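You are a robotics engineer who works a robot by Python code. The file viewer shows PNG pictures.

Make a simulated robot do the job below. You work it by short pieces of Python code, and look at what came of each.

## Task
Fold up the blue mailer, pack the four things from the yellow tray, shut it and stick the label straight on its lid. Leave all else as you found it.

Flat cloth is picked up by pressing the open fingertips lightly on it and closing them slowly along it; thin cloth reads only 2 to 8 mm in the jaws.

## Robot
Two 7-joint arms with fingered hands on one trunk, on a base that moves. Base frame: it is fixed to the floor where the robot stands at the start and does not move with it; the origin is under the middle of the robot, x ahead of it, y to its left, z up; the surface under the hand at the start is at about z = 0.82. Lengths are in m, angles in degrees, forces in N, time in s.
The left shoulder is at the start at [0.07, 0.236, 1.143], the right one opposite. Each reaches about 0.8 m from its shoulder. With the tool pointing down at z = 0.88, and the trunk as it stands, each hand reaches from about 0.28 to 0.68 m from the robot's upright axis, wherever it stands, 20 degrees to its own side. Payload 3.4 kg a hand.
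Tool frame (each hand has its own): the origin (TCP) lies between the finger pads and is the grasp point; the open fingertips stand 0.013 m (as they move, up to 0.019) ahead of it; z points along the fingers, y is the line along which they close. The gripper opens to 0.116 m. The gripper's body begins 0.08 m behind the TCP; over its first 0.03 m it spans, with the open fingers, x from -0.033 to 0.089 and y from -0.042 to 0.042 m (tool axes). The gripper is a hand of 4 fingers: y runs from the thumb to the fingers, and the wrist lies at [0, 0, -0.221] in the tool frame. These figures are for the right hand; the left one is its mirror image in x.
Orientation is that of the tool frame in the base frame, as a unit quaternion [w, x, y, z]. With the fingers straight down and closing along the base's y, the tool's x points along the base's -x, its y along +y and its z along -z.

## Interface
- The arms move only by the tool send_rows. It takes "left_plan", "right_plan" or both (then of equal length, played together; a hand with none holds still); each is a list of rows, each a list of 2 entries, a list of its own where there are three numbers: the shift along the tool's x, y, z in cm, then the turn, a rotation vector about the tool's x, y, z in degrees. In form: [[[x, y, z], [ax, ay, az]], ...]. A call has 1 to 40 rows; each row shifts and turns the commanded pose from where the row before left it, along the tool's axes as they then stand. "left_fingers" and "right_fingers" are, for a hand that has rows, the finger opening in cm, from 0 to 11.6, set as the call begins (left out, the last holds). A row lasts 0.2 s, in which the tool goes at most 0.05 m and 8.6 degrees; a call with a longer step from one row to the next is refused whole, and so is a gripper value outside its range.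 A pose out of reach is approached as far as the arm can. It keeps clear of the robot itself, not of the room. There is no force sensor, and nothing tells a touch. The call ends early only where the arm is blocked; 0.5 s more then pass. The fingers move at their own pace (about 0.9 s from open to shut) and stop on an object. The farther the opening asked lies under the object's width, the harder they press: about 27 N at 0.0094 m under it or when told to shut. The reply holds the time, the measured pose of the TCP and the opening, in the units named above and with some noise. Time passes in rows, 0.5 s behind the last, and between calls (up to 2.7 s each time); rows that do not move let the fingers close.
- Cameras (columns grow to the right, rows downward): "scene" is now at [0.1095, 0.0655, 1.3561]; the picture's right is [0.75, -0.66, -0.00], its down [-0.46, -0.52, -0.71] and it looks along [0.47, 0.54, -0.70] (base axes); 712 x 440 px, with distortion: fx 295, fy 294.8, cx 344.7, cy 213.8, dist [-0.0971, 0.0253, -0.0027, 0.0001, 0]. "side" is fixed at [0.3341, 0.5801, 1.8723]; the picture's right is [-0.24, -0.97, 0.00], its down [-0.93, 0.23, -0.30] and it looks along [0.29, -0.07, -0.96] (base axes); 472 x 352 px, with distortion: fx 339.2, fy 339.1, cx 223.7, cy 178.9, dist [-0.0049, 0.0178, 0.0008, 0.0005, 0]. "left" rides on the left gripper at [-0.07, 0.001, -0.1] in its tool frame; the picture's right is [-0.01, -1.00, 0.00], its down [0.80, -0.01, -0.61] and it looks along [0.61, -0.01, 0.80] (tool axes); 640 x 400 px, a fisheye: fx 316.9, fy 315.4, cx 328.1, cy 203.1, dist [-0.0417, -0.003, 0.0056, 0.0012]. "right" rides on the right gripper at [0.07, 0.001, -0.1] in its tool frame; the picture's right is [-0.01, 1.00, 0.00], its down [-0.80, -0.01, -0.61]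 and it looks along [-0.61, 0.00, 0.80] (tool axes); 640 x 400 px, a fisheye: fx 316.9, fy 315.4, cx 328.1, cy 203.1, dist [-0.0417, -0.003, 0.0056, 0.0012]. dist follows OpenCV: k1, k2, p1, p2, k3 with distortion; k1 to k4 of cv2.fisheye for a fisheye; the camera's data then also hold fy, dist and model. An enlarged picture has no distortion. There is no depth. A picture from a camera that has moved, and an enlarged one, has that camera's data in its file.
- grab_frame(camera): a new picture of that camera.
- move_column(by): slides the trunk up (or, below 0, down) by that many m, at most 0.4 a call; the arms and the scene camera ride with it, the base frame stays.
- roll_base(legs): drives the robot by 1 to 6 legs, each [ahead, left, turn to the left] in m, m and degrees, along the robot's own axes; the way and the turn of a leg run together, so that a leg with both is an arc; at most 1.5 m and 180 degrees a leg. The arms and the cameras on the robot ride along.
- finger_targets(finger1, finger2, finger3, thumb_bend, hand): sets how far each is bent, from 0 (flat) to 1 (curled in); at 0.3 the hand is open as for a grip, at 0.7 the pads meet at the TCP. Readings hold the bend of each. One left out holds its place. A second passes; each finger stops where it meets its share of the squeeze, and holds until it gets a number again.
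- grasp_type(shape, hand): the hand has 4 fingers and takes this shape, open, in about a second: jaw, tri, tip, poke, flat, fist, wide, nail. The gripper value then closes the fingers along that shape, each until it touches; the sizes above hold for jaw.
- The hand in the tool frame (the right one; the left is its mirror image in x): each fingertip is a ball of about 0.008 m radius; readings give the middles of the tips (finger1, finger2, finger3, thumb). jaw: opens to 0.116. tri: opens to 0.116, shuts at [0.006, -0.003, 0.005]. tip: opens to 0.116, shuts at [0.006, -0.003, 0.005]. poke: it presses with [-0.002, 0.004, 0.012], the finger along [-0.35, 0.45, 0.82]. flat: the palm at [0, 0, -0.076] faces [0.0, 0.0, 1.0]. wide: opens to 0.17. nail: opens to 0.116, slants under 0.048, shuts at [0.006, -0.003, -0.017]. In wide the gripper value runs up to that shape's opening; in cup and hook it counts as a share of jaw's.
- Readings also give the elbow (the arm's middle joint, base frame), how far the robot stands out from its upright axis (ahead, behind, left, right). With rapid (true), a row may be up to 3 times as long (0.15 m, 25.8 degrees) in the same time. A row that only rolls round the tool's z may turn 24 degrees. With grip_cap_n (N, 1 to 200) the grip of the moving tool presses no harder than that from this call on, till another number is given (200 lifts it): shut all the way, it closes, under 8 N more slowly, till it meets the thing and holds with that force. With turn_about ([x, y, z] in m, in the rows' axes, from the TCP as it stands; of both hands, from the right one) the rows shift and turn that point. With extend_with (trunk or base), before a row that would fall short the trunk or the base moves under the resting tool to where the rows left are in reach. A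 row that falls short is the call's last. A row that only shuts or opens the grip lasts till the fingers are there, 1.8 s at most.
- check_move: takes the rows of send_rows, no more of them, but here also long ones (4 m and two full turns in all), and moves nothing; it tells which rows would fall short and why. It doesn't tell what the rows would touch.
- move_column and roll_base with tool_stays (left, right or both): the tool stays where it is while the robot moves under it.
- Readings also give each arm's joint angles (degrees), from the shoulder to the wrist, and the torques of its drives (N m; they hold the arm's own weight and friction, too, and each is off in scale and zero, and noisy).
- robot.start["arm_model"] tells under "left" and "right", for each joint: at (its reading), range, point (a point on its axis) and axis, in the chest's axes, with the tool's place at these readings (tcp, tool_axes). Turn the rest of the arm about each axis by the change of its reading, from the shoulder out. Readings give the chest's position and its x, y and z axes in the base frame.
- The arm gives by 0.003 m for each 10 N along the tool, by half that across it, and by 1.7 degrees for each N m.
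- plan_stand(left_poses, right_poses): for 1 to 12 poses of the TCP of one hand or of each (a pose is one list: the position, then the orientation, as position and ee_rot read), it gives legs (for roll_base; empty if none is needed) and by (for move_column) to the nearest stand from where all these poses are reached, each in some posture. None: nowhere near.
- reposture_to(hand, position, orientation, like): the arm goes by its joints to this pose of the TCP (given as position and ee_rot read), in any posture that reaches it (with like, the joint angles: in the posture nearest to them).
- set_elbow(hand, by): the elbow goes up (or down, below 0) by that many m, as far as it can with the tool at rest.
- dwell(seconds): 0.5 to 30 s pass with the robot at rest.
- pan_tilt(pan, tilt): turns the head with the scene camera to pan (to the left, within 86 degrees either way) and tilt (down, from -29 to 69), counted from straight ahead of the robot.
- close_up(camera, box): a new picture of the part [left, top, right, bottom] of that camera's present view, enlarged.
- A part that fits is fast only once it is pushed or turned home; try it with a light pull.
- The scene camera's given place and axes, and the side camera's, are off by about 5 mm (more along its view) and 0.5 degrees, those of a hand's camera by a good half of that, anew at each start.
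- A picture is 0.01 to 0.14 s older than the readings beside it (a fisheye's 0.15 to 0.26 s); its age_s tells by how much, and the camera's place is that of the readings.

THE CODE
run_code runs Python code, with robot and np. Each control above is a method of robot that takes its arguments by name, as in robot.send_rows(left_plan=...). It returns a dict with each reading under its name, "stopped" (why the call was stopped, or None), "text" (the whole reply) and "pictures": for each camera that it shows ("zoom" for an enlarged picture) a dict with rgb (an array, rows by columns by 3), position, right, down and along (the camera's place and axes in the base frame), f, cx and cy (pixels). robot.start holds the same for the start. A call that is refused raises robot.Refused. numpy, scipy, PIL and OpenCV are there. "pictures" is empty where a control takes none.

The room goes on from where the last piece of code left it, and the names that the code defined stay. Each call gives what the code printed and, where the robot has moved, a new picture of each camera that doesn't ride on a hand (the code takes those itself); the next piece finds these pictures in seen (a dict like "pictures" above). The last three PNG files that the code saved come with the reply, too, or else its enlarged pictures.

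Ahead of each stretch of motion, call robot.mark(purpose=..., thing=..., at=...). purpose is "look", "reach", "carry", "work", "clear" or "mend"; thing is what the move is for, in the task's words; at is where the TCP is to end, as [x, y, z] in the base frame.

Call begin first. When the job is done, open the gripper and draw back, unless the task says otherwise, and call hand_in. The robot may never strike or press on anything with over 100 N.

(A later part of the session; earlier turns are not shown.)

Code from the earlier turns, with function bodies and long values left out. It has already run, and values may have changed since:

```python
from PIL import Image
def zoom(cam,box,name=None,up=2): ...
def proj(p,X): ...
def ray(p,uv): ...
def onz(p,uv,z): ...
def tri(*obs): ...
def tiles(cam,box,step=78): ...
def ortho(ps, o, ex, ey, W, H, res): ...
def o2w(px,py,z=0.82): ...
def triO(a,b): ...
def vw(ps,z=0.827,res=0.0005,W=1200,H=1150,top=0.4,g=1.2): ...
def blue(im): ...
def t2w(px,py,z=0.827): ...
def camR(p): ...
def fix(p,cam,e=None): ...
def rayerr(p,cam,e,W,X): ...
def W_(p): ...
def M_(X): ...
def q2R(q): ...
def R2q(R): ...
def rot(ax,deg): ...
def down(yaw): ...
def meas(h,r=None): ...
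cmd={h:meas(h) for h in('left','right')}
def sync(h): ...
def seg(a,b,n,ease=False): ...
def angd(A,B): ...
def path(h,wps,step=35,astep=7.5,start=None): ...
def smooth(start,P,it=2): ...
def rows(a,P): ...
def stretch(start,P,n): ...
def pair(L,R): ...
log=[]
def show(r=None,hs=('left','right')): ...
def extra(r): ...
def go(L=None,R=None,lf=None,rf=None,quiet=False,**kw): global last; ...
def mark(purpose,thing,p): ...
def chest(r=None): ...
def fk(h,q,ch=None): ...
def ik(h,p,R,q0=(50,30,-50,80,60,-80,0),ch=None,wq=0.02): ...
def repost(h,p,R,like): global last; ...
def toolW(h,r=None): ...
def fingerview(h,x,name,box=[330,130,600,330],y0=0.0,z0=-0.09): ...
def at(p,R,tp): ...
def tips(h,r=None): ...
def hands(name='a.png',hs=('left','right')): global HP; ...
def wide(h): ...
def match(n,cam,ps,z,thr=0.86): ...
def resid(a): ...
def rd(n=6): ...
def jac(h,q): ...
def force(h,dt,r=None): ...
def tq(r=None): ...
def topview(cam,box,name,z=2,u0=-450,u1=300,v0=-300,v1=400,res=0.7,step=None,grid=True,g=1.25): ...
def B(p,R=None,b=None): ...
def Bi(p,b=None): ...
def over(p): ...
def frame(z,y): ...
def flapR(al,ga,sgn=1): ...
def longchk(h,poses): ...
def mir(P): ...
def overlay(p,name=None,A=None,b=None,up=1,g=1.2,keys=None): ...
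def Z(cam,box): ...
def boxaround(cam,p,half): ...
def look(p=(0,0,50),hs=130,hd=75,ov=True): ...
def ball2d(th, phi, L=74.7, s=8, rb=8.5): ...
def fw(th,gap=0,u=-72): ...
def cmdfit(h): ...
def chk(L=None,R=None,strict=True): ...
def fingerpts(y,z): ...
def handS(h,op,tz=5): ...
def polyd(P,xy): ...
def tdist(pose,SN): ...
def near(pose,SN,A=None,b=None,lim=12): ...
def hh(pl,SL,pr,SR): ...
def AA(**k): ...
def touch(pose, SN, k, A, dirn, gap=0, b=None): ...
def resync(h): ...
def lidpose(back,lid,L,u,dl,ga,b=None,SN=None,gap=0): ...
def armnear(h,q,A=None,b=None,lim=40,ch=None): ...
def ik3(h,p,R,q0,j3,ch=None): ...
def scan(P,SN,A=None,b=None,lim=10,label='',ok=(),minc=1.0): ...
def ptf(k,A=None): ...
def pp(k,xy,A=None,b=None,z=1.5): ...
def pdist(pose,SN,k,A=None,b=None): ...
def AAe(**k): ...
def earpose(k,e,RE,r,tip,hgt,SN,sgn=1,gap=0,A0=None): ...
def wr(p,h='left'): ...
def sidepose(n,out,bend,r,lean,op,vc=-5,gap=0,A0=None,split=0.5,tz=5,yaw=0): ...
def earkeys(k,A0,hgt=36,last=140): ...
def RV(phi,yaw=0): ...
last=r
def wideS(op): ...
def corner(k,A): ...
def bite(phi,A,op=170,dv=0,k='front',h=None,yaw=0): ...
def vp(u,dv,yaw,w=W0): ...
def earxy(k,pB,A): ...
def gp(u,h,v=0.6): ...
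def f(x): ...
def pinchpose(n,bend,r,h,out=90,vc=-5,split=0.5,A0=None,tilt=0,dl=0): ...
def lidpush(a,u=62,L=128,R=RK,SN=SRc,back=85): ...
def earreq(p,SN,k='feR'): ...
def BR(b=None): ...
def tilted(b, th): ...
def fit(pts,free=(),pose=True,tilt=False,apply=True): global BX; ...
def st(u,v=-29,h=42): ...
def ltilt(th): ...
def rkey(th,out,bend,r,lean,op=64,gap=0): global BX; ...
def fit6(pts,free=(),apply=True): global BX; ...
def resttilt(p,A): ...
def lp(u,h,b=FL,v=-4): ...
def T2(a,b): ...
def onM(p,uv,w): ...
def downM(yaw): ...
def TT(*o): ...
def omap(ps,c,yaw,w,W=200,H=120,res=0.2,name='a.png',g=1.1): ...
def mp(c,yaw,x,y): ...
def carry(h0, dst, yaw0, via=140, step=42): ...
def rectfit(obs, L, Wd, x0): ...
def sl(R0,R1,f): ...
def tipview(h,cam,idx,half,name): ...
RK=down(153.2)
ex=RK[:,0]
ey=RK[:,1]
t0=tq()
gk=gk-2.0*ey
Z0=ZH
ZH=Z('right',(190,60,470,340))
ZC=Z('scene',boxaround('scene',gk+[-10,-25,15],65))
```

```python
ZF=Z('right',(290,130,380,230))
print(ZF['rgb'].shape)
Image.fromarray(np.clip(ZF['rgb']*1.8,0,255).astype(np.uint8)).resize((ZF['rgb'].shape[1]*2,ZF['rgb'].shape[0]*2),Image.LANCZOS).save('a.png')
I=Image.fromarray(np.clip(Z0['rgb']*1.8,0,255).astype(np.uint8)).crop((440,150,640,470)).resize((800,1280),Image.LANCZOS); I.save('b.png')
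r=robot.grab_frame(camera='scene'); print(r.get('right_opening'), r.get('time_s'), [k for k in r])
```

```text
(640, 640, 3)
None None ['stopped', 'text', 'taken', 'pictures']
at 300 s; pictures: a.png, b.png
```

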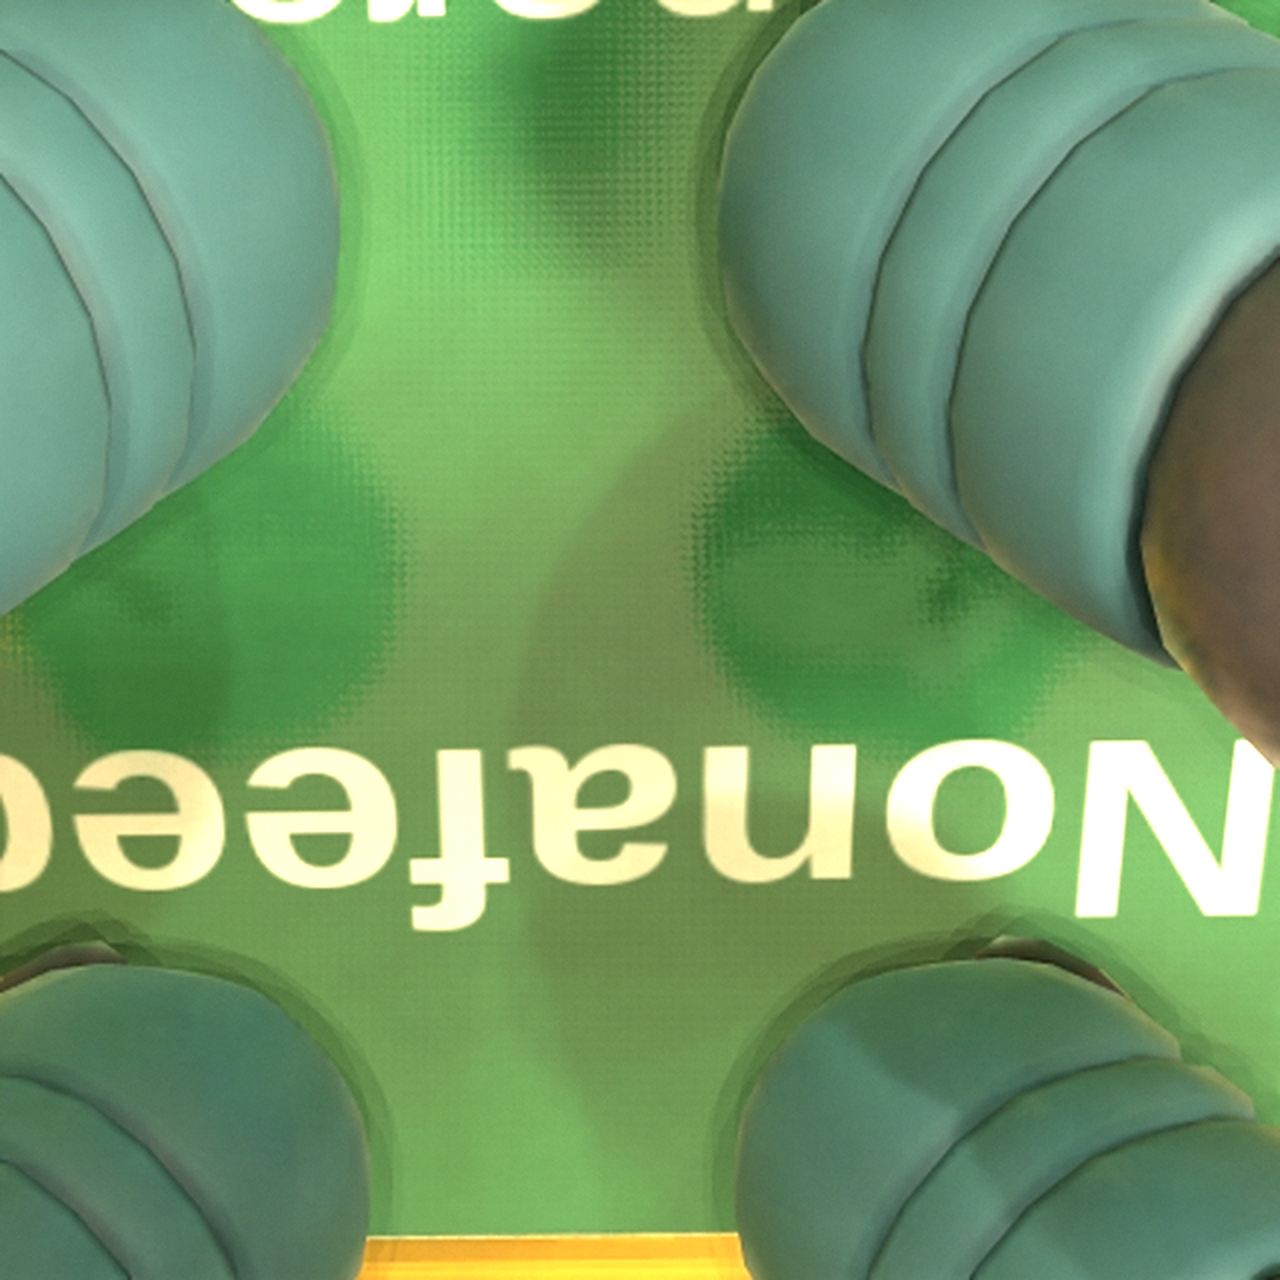

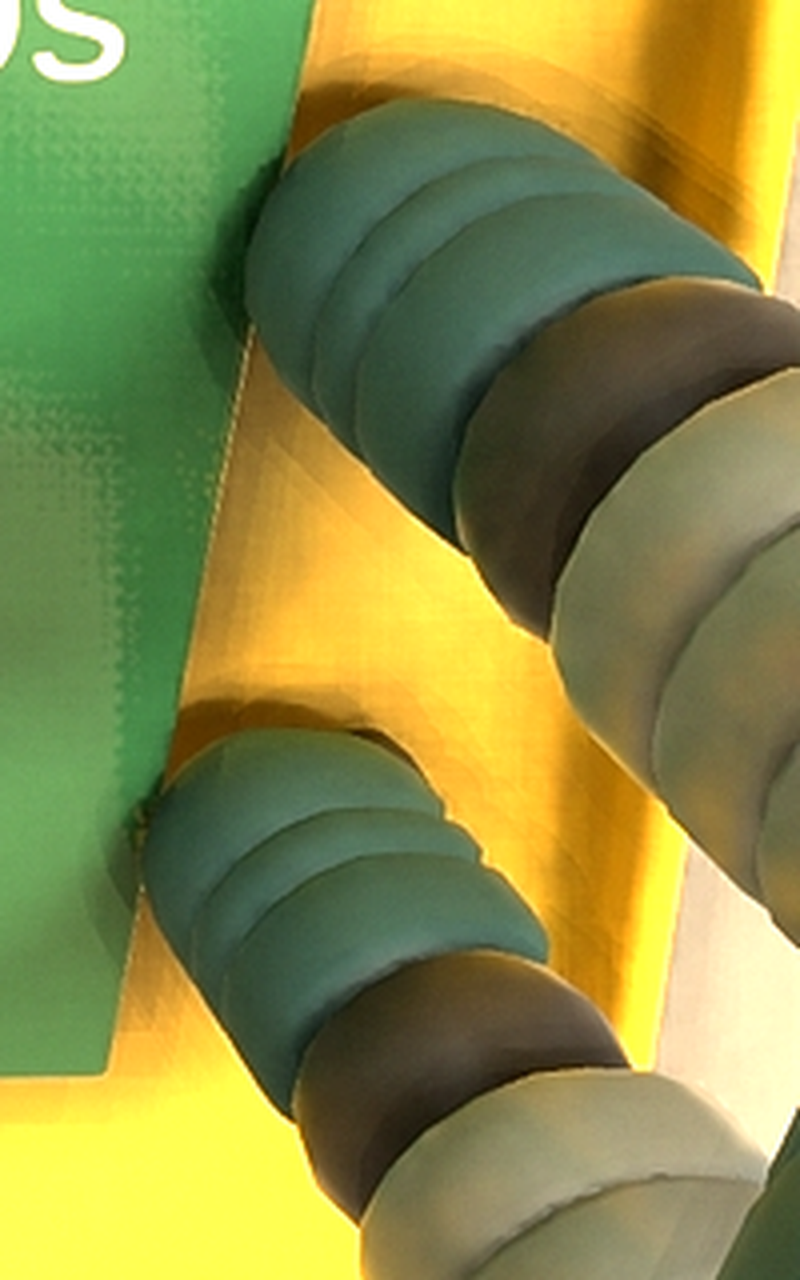

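```python
def toolray(pic,px,pose):
    o,d=ray(pic,np.array(px,float)); p,R=pose
    return R.T@(M_(o)-p), R.T@(M_(o+d)-M_(o))/1000
def onx(pic,px,pose,x):
    o,d=toolray(pic,px,pose); return (o+d*(x-o[0])/d[0]).round(1)
pose0=meas('right',log[-2]); pose1=meas('right',log[-1])
f=lambda x,y:(440+x/4-.4,150+y/4-.4)
print('grip: ball2',onx(Z0,f(272,858),pose0,-19),'joint2',onx(Z0,f(462,1118),pose0,-19),'nail',onx(Z0,f(368,728),pose0,-14.7),'ball1',onx(Z0,f(420,275),pose0,19),'joint1',onx(Z0,f(690,510),pose0,19))
print('now: ball2',onx(ZF,(955/2,1178/2),pose1,-19),'nail',onx(ZF,(1000/2,937/2),pose1,-14.7),onx(ZF,(1085/2,962/2),pose1,-14.7))
print('now ZH: ball2',onx(ZH,(828/2,727/2),pose1,-19),'joint2',onx(ZH,(945/2,835/2),pose1,-19),'ball1',onx(ZH,(862/2,435/2),pose1,19),'joint1',onx(ZH,(1000/2,525/2),pose1,19))
print(toolray(Z0,(320,320),pose0), Z0['f'])
# pack top in tool frame at grip, from its width
for z in (5,7,9,11):
    q=[]
    for px in((348,843),(933,837),(157,0),(1093,0)):
        o,d=toolray(Z0,np.array(px)/2,pose0); q.append((o+d*(z-o[2])/d[2]).round(1))
    print(z,q)
```

```text
grip: ball2 [-19.   43.1   2.8] joint2 [-19.   47.5 -16.9] nail [-14.7  49.4   9. ] ball1 [19.  41.8 -0.9] joint1 [ 19.   46.3 -20.6]
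now: ball2 [-19.   13.6   4. ] nail [-14.7  15.6  12. ] [-14.7  18.4  10.6]
now ZH: ball2 [-19.   21.8   4.3] joint2 [-19.   31.3 -12.4] ball1 [19.  20.8  0.5] joint1 [ 19.   29.4 -15.2]
(array([  70.5413,    0.1449, -100.3061]), array([-0.5975,  0.0076,  0.8018])) 608.5
5 [array([-38.8, -34.9,   5. ]), array([-38.5,  37.2,   5. ]), array([ 53.9, -36. ,   5. ]), array([53.4, 36.2,  5. ])]
7 [array([-40.9, -35.6,   7. ]), array([-40.6,  37.9,   7. ]), array([ 53.6, -36.7,   7. ]), array([53. , 36.9,  7. ])]
9 [array([-43. , -36.3,   9. ]), array([-42.7,  38.6,   9. ]), array([ 53.3, -37.3,   9. ]), array([52.7, 37.6,  9. ])]
11 [array([-45. , -36.9,  11. ]), array([-44.7,  39.3,  11. ]), array([ 53., -38.,  11.]), array([52.4, 38.3, 11. ])]
at 300 s; pictures: none, as the robot has not moved
```

```python
for r in log[-7:]:
    p,R=meas('right',r); print(r['time_s'],p.round(1),round(r['right_opening']*1000,1))
Za=Z('right',(120,0,540,400)); Zb=Z('right',(190,60,470,340)); pn=meas('right')
def wr(pic,px,r):
    o,d=toolray(pic,(np.array(px)+.5)/2-.5,pn); p,R=meas('right',r); return p+R@o,R@d
def tr(rs):
    A=sum(np.eye(3)-np.outer(d,d) for o,d in rs); b=sum((np.eye(3)-np.outer(d,d))@o for o,d in rs); X=np.linalg.solve(A,b)
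    return X.round(1),[round(float(np.linalg.norm(np.cross(d,X-o))),1) for o,d in rs]
L6=log[-6:]
a=tr([wr(Za,(524,730),L6[0]),wr(Zb,(344,794),L6[1]),wr(Zb,(342,837),L6[2])]); b=tr([wr(Za,(747,728),L6[0]),wr(Zb,(898,790),L6[1]),wr(Zb,(927,832),L6[2])])
print(a,b,np.linalg.norm(a[0]-b[0]))
# text marks
a=tr([wr(Za,(527,560),L6[0]),wr(Zb,(333,334),L6[1]),wr(Zb,(330,357),L6[2])]); print(a)
a=tr([wr(Za,(722,691),L6[0]),wr(Zb,(838,695),L6[1]),wr(Zb,(865,736),L6[2])]); print(a)
Image.fromarray(np.clip(Zb['rgb']*1.4,0,255).astype(np.uint8)).resize((1280,1280),Image.LANCZOS).save('a.png')
```

```text
290.5 [-84.  -10.2 115.7] 83.4
294.3 [ 335.5 -176.6   61.2] 83.4
295.5 [ 351.7 -144.    27.9] 79.9
296.2 [ 351.4 -146.7   19.9] 79.8
296.7 [ 351.5 -146.7   19.6] 78.0
297.5 [ 351.5 -146.7   19.4] 67.6
298.7 [ 353.5 -146.9   37.1] 34.9
(array([ 403.2, -125.6,   10.6]), [0.7, 1.1, 0.8]) (array([340.8, -75.9,  -5.3]), [0.2, 1.4, 1.2]) 81.34285463395047
(array([ 367.5, -178. ,    8.7]), [0.7, 1.7, 1.6])
(array([343.2, -91.8, -11.6]), [0.2, 1.2, 1.1])
at 300 s; pictures: a.png
```

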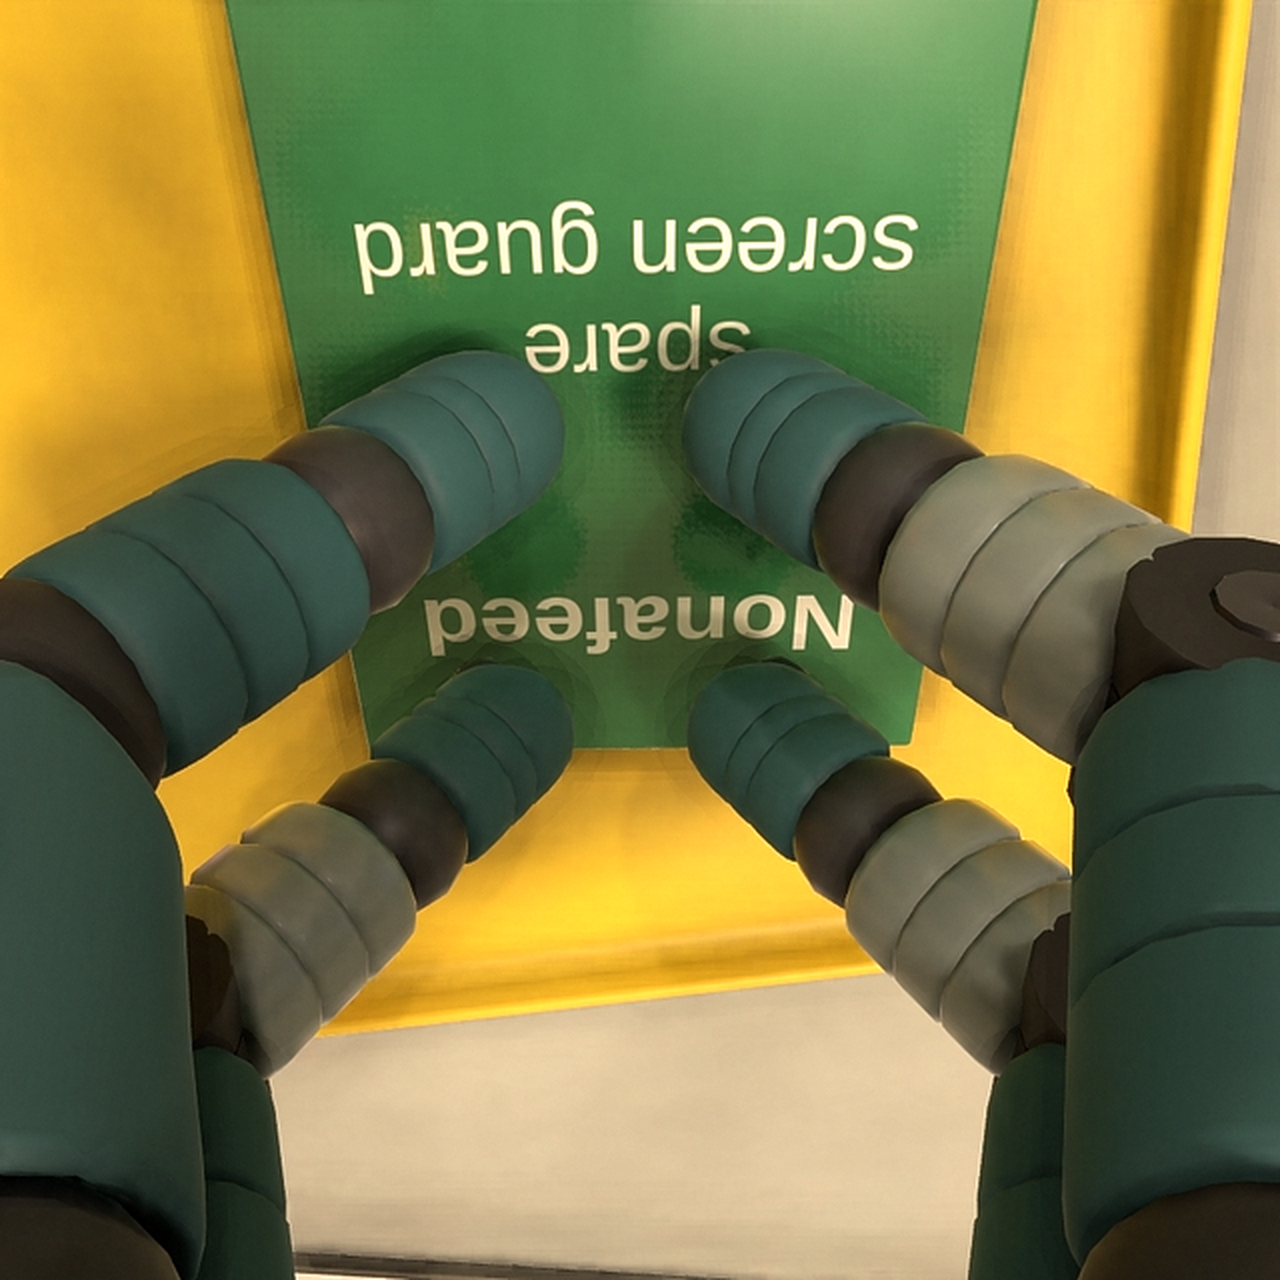

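```python
gk=gk-3.5*ex+0.4*ey
RK=down(153.6); ex=RK[:,0]; ey=RK[:,1]
mark('mend','green pack',gk+[0,0,17])
go(R=[(gk+[0,0,35],RK),(gk+[0,0,33],RK),(gk+[0,0,31],RK),(gk+[0,0,28],RK)],rf=77.5,grip_cap_n=20)
t0=tq()
if last['right_opening']>0.076:
    go(R=[(gk+[0,0,20],RK),(gk+[0,0,15],RK),(gk+[0,0,12.5],RK)])
    print(force('right',tq()['right']-t0['right']), np.round(np.array(last['right_fingertips'])*1000,1))
ZH=Z('right',(190,60,470,340))
Image.fromarray(np.clip(ZH['rgb']*1.4,0,255).astype(np.uint8)).resize((1280,1280),Image.LANCZOS).save('a.png')
ZC=Z('scene',boxaround('scene',gk+[0,0,10],40))
Image.fromarray(np.clip(ZC['rgb']*1.4,0,255).astype(np.uint8)).resize((ZC['rgb'].shape[1]*2,ZC['rgb'].shape[0]*2),Image.LANCZOS).save('c.png')
```

```text
>> right joints allow a turn about the tool's z of: [210.0, -120.0]
left at [-335.4  -70.9  149.6] err [ 0.1  0.2 -1.6] ang 0.0 open 20.9 q [21.0, 81.7, -34.8, 124.3, 100.8, -65.6, -57.3] tq [6.17, 6.03, 6.44, 1.43, 0.25, 0.28, -0.1]
right at [ 352.8 -145.    28.8] err [-1.1 -1.6  0.8] ang 0.2 open 78.2 q [48.6, 98.8, -87.1, 113.1, 79.1, -52.5, -45.9] tq [2.56, 6.09, 4.25, -0.45, 0.16, 0.06, 0.05]
  >> right joints allow a turn about the tool's z of: [210.0, -120.0]
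left at [-336.7  -73.1  149.6] err [-1.3 -2.  -1.6] ang 0.1 open 20.9 q [21.0, 81.5, -34.8, 124.2, 100.7, -65.7, -57.3] tq [6.37, 5.97, 6.14, 1.55, 0.24, 0.28, -0.12]
right at [ 353.6 -142.3   19.1] err [-0.3  1.1  6.6] ang 0.1 open 77.5 q [47.8, 97.1, -87.6, 111.3, 78.7, -51.4, -45.8] tq [-1.09, 3.45, -0.15, 0.22, 0.42, 0.03, -0.01]
[ 1.7  0.7 15.5] [[ 19.   46.2   5.3]
 [-18.6  45.5   4.3]
 [-18.2 -46.7   4.6]
 [ 18.2 -47.1   5.2]]
at 302 s; pictures: scene, side, a.png, c.png
```

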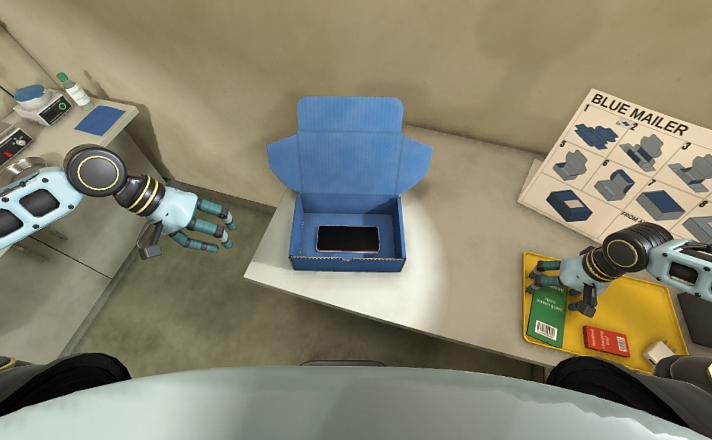

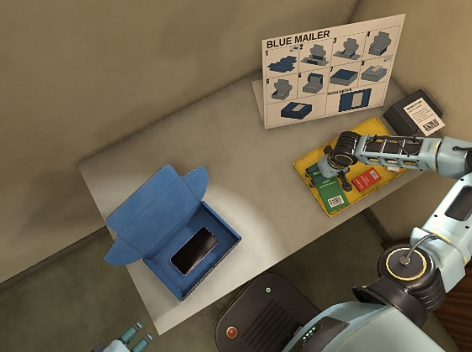

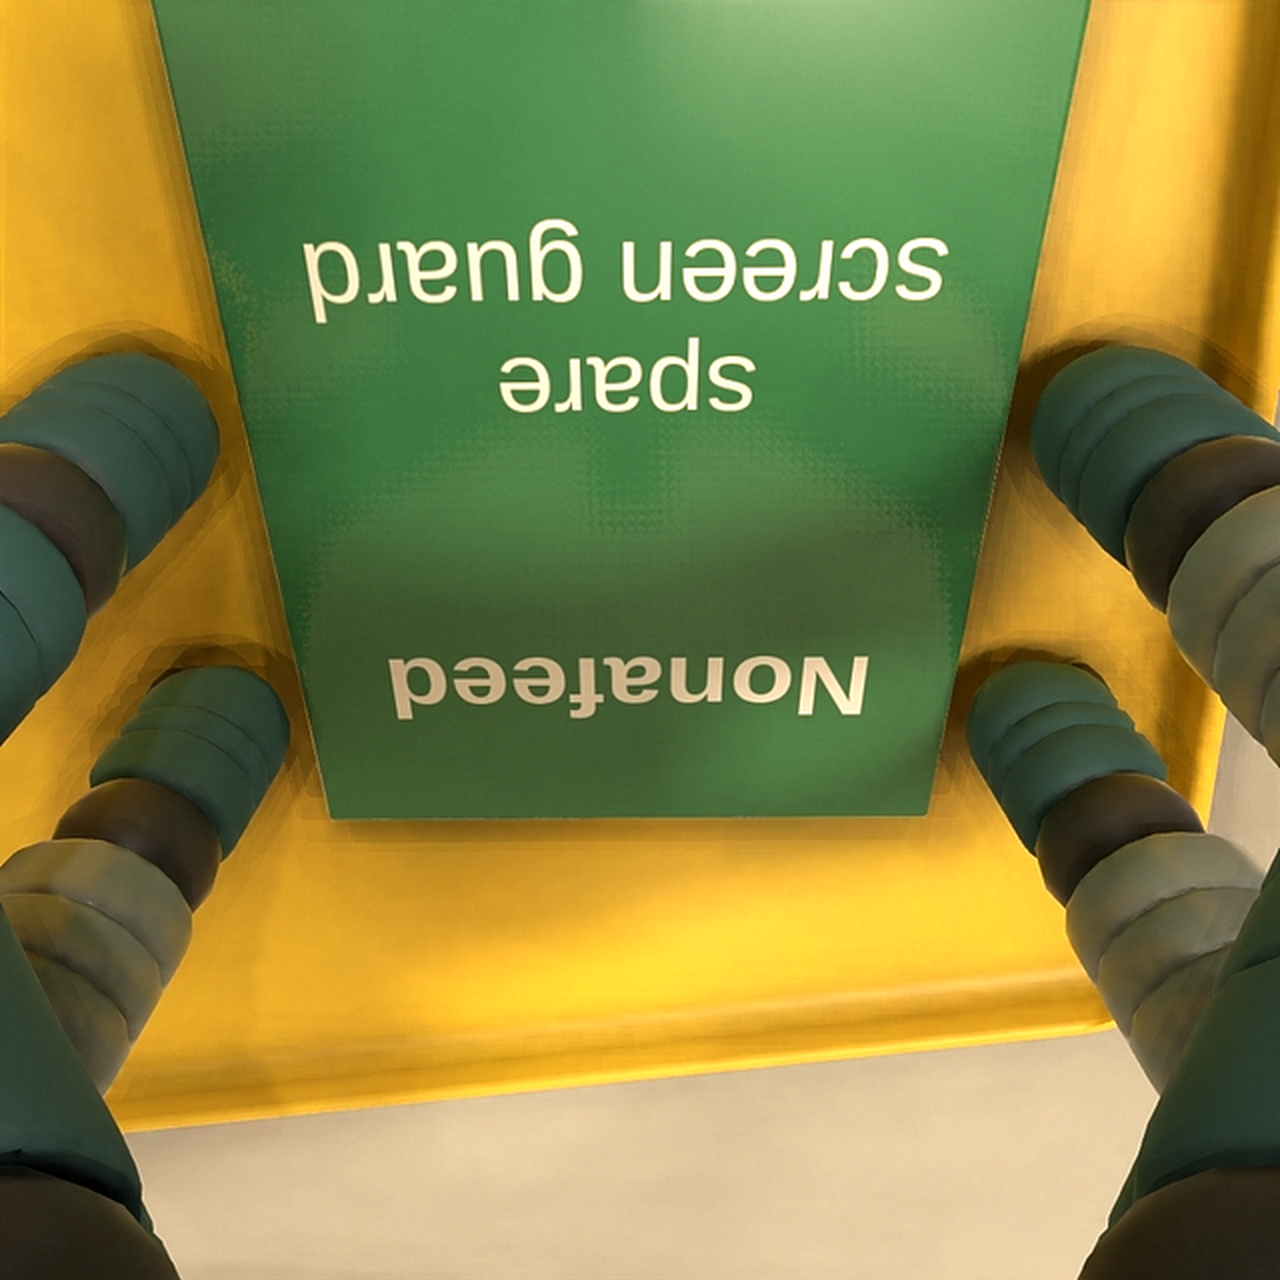

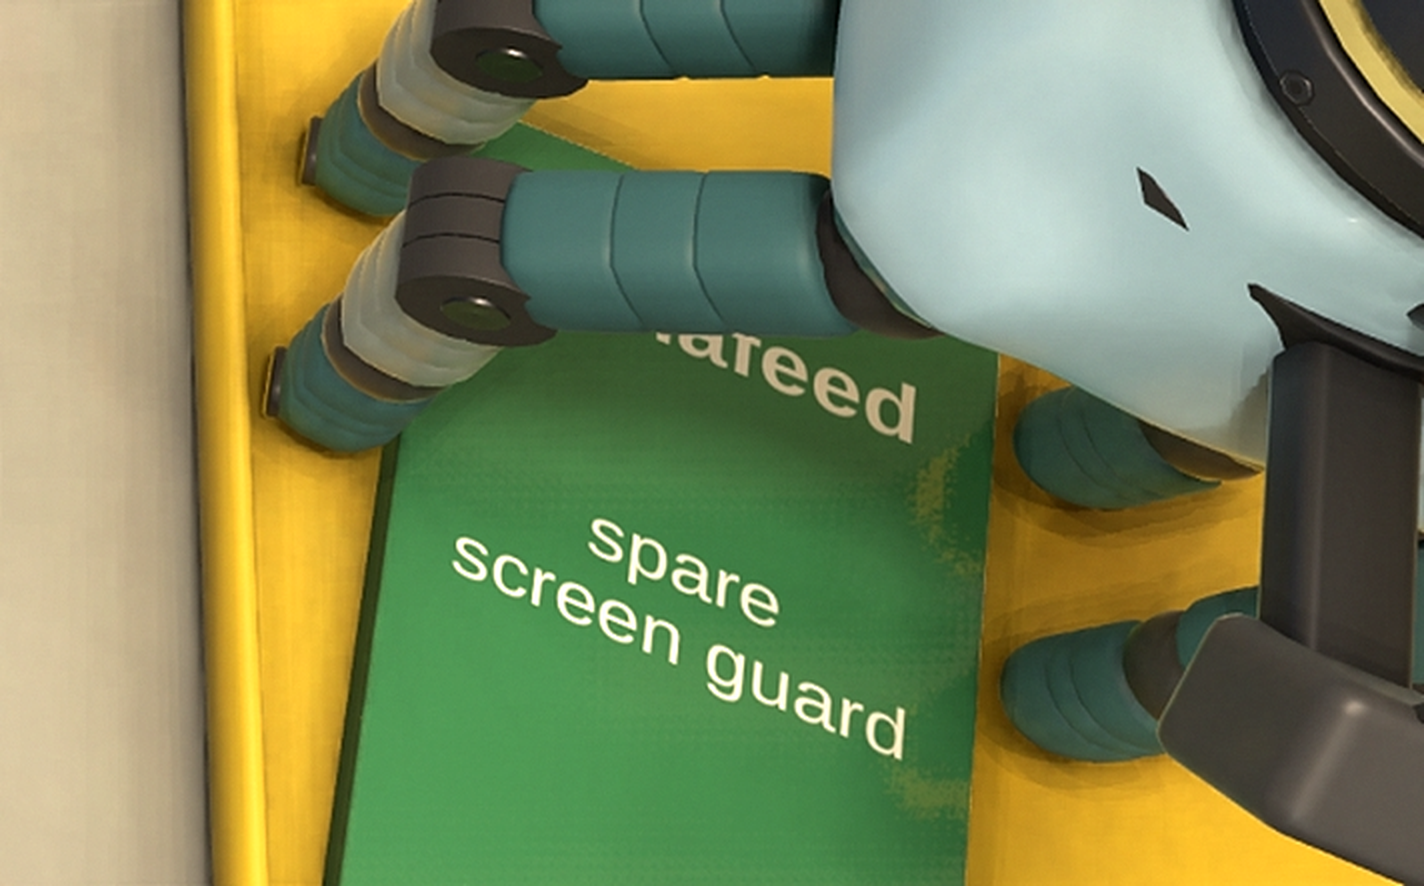

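```python
go(R=[cmd['right']],rf=0,grip_cap_n=15)
print(force('right',tq()['right']-t0['right']), np.round(np.array(last['right_fingertips'])*1000,1))
ZH=Z('right',(190,60,470,340))
Image.fromarray(np.clip(ZH['rgb']*1.4,0,255).astype(np.uint8)).resize((1280,1280),Image.LANCZOS).save('a.png')
ZC=Z('scene',boxaround('scene',np.array([330,-255,10.]),14))
Image.fromarray(np.clip(ZC['rgb']*1.4,0,255).astype(np.uint8)).resize((ZC['rgb'].shape[1]*2,ZC['rgb'].shape[0]*2),Image.LANCZOS).save('c.png')
```

```text
>> right joints allow a turn about the tool's z of: [210.0, -120.0]
left at [-336.7  -73.   149.7] err [-1.2 -1.9 -1.5] ang 0.1 open 20.9 q [21.1, 81.5, -34.8, 124.2, 100.7, -65.7, -57.3] tq [5.95, 6.32, 6.24, 1.78, 0.24, 0.28, -0.12]
right at [ 353.4 -142.5   18.8] err [-0.5  0.9  6.3] ang 0.2 open 69.0 q [47.8, 97.1, -87.6, 111.5, 78.4, -51.3, -45.6] tq [-0.5, 3.94, -0.03, -0.21, 0.39, 0.21, 0.06]
[ 1.3 -0.1 15.7] [[ 18.2  43.7   4.2]
 [-18.9  44.    3.7]
 [-19.3 -42.6   3.9]
 [ 18.  -44.1   3.5]]
at 303 s; pictures: scene, side, a.png, c.png
```

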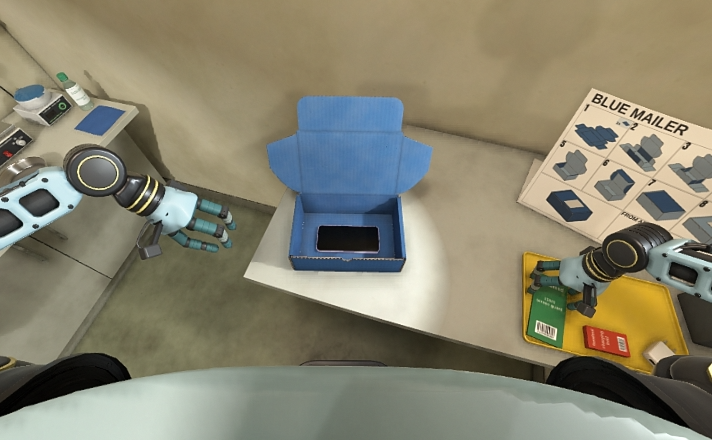

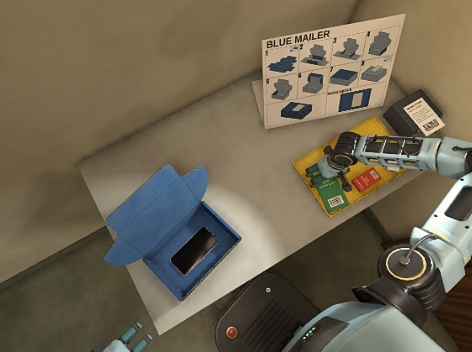

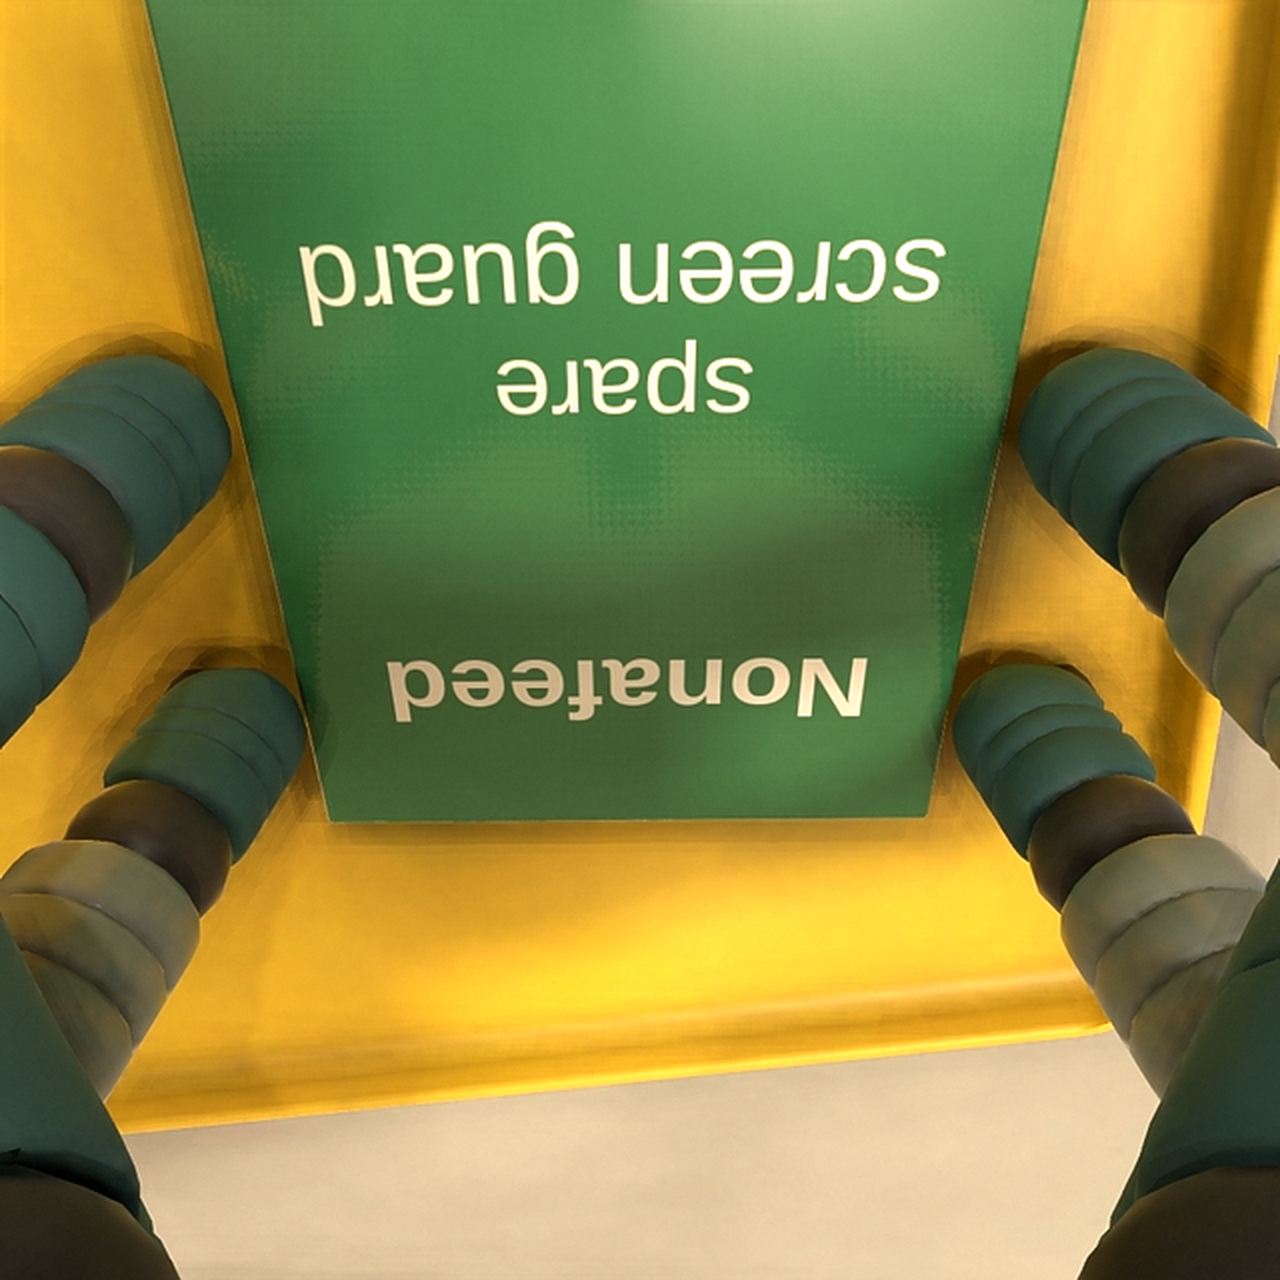

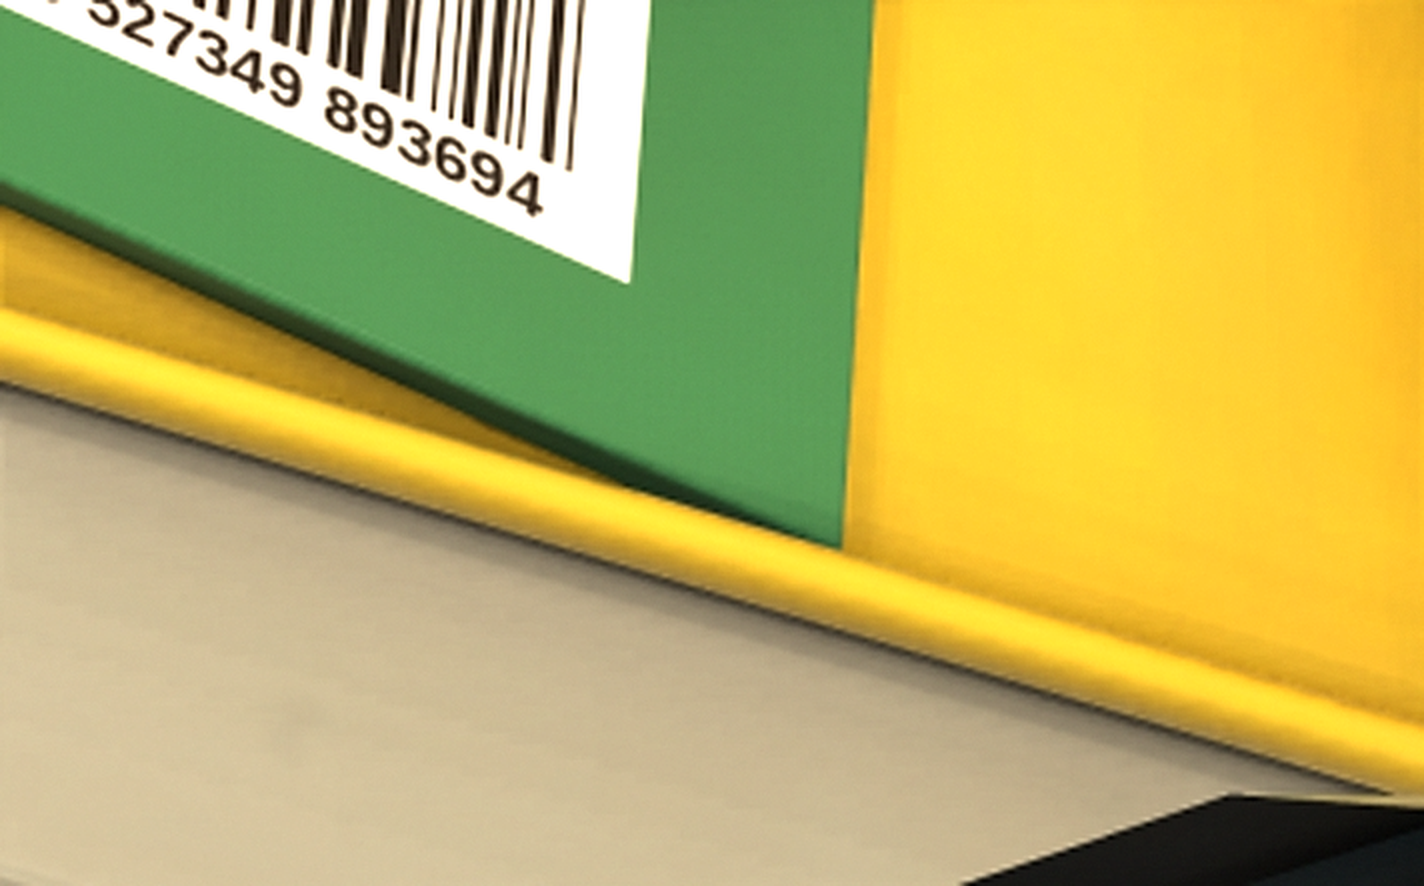

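```python
ZH=Z('right',(190,60,470,340))
Image.fromarray(np.clip(ZH['rgb']*1.4,0,255).astype(np.uint8)).resize((1280,1280),Image.LANCZOS).save('a.png')
ZN=Z('right',(200,0,440,70))
Image.fromarray(np.clip(ZN['rgb']*1.2,0,255).astype(np.uint8)).resize((ZN['rgb'].shape[1]*2,ZN['rgb'].shape[0]*2),Image.LANCZOS).save('b.png')
```

```text
at 303 s; pictures: a.png, b.png
```

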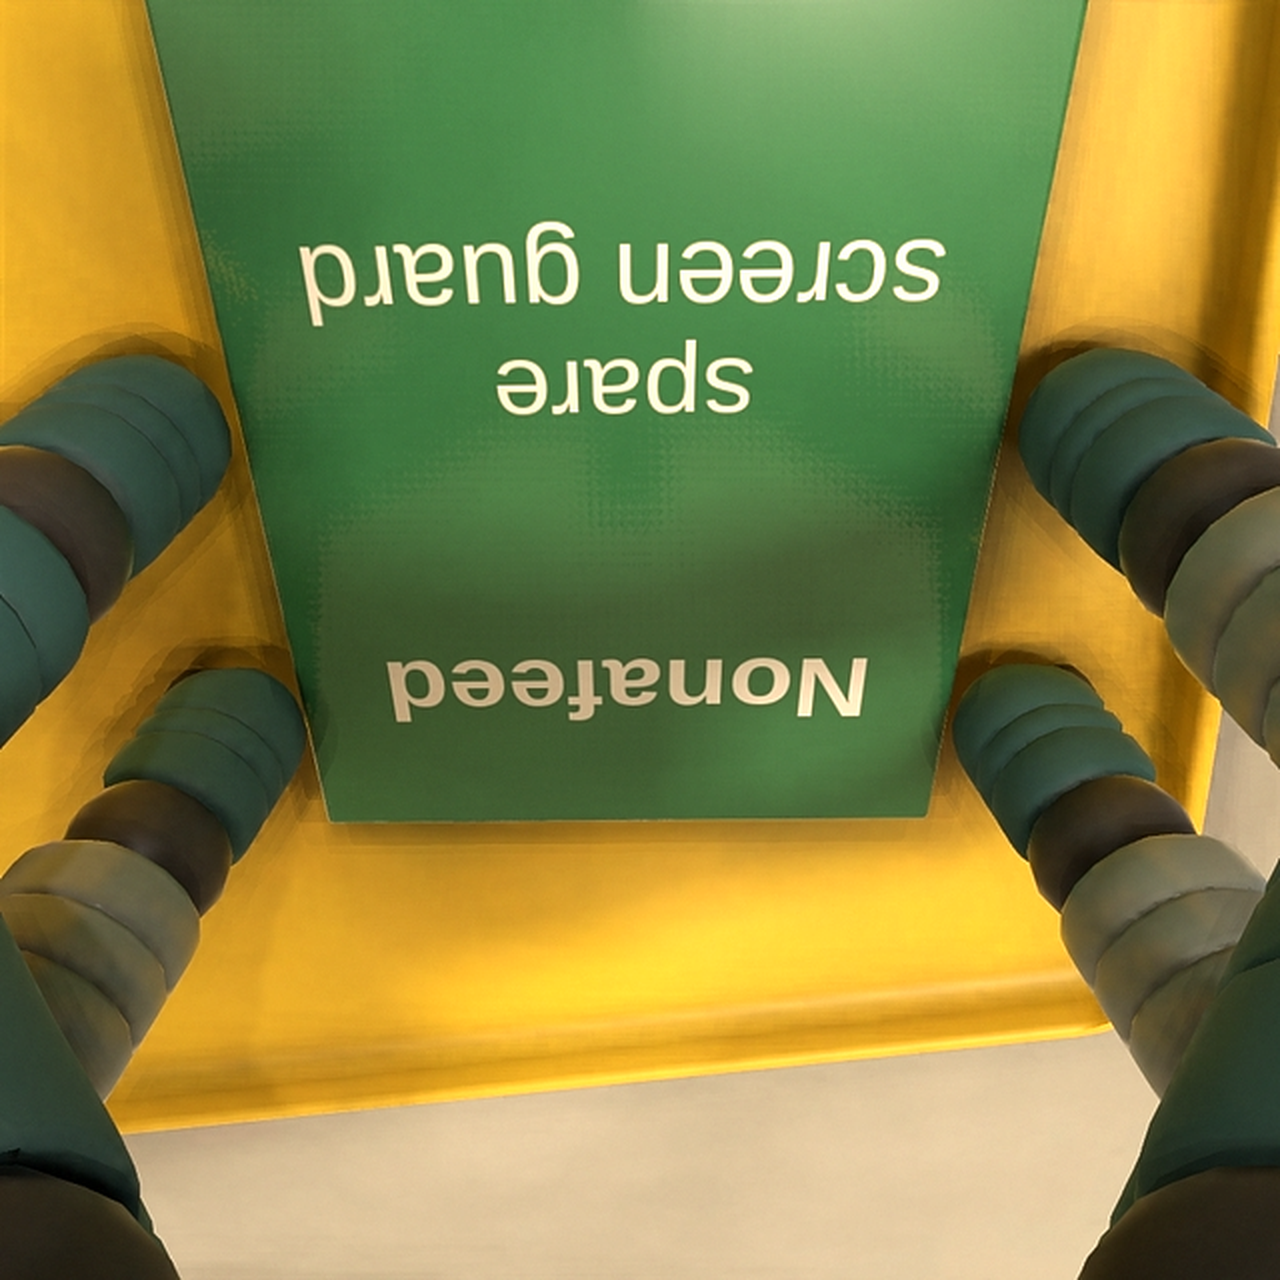

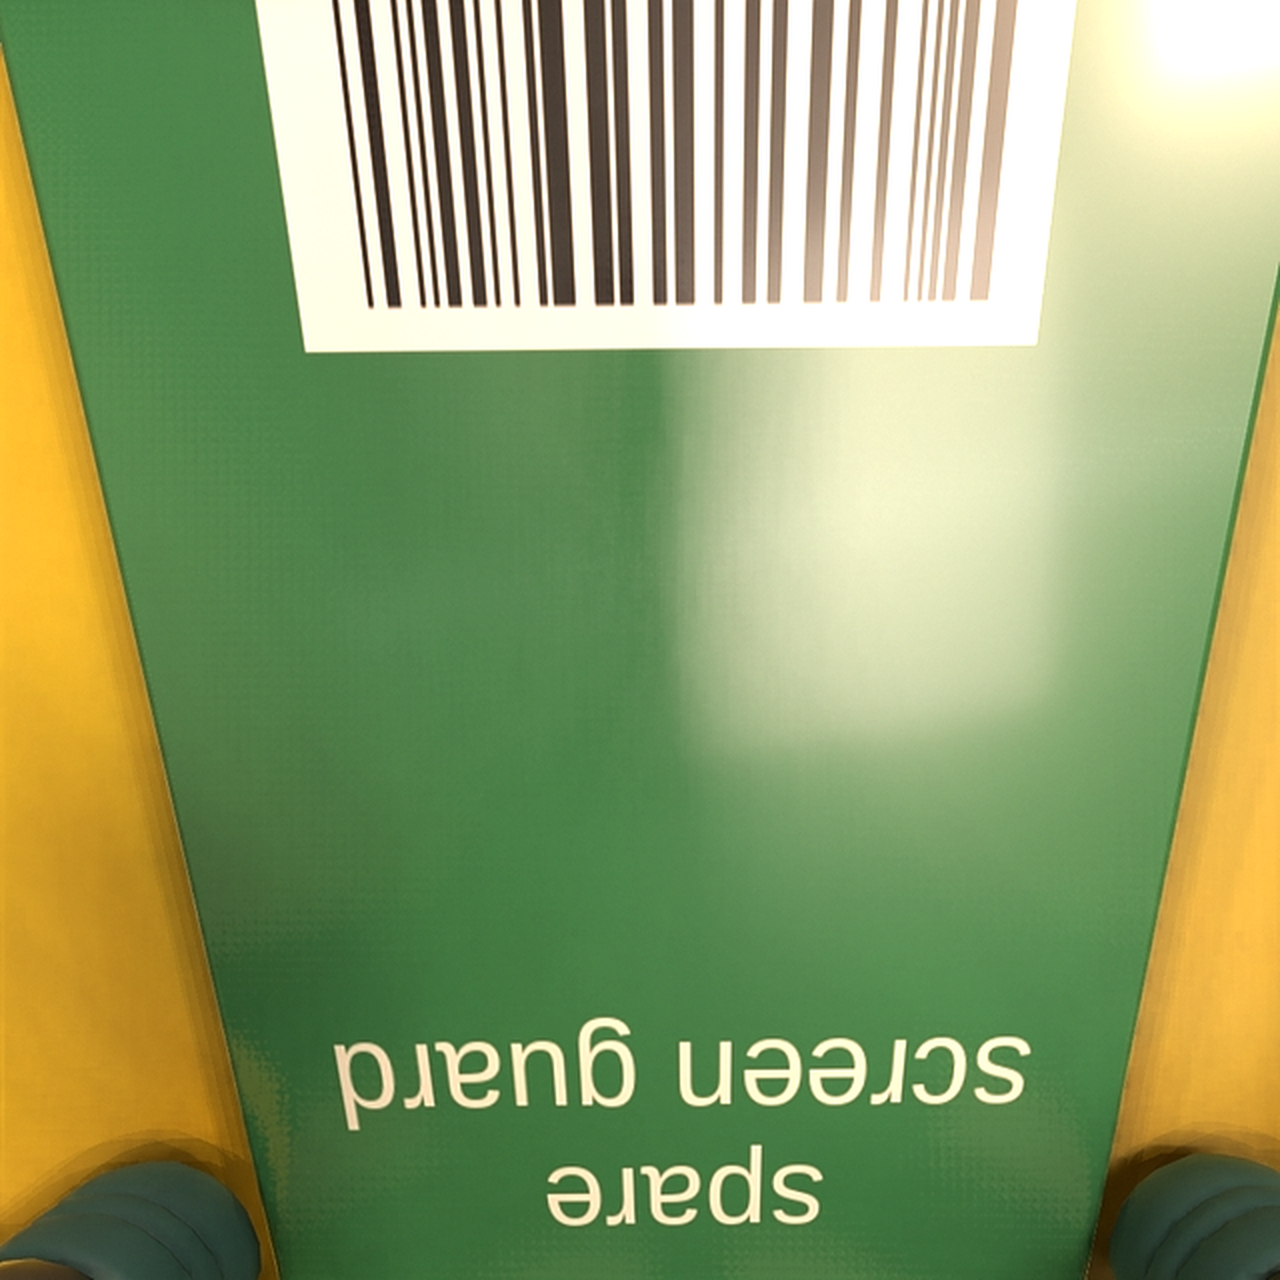

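```python
mark('carry','green pack',gk-16*ex-4*ey+[0,0,24])
P=[(gk+[0,0,15.5],RK),(gk+[0,0,18]-1*ex,RK),(gk+[0,0,19.5]-5*ex-1*ey,RK),(gk+[0,0,20.5]-11*ex-3*ey,RK),(gk+[0,0,22]-16*ex-4*ey,RK)]
go(R=P,grip_cap_n=6)
print(force('right',tq()['right']-t0['right']), np.round(np.array(last['right_fingertips'])*1000,1))
ZH=Z('right',(190,60,470,340))
Image.fromarray(np.clip(ZH['rgb']*1.4,0,255).astype(np.uint8)).resize((1280,1280),Image.LANCZOS).save('a.png')
ZC=Z('scene',boxaround('scene',gk+[-10,-25,15],65))
Image.fromarray(np.clip(ZC['rgb']*1.4,0,255).astype(np.uint8)).resize((ZC['rgb'].shape[1]*2,ZC['rgb'].shape[0]*2),Image.LANCZOS).save('c.png')
```

```text
>> right joints allow a turn about the tool's z of: [220.0, -120.0]
left at [-336.2  -71.9  148.6] err [-0.7 -0.8 -2.6] ang 0.0 open 20.9 q [21.1, 81.6, -34.8, 124.2, 100.8, -65.7, -57.3] tq [6.22, 5.63, 6.49, 1.33, 0.22, 0.2, -0.07]
right at [ 363.5 -130.8   23. ] err [-1.1  0.1  1. ] ang 0.2 open 52.4 q [48.5, 96.3, -86.3, 108.7, 80.9, -53.0, -48.5] tq [3.29, 5.63, 3.81, -1.08, 0.07, 0.17, 0.0]
[-0.6 -0.8  2. ] [[ 19.   34.7   5.2]
 [-18.6  35.2   4.2]
 [-19.  -32.8   4.7]
 [ 18.7 -32.7   3.5]]
at 304 s; pictures: scene, side, a.png, c.png
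```

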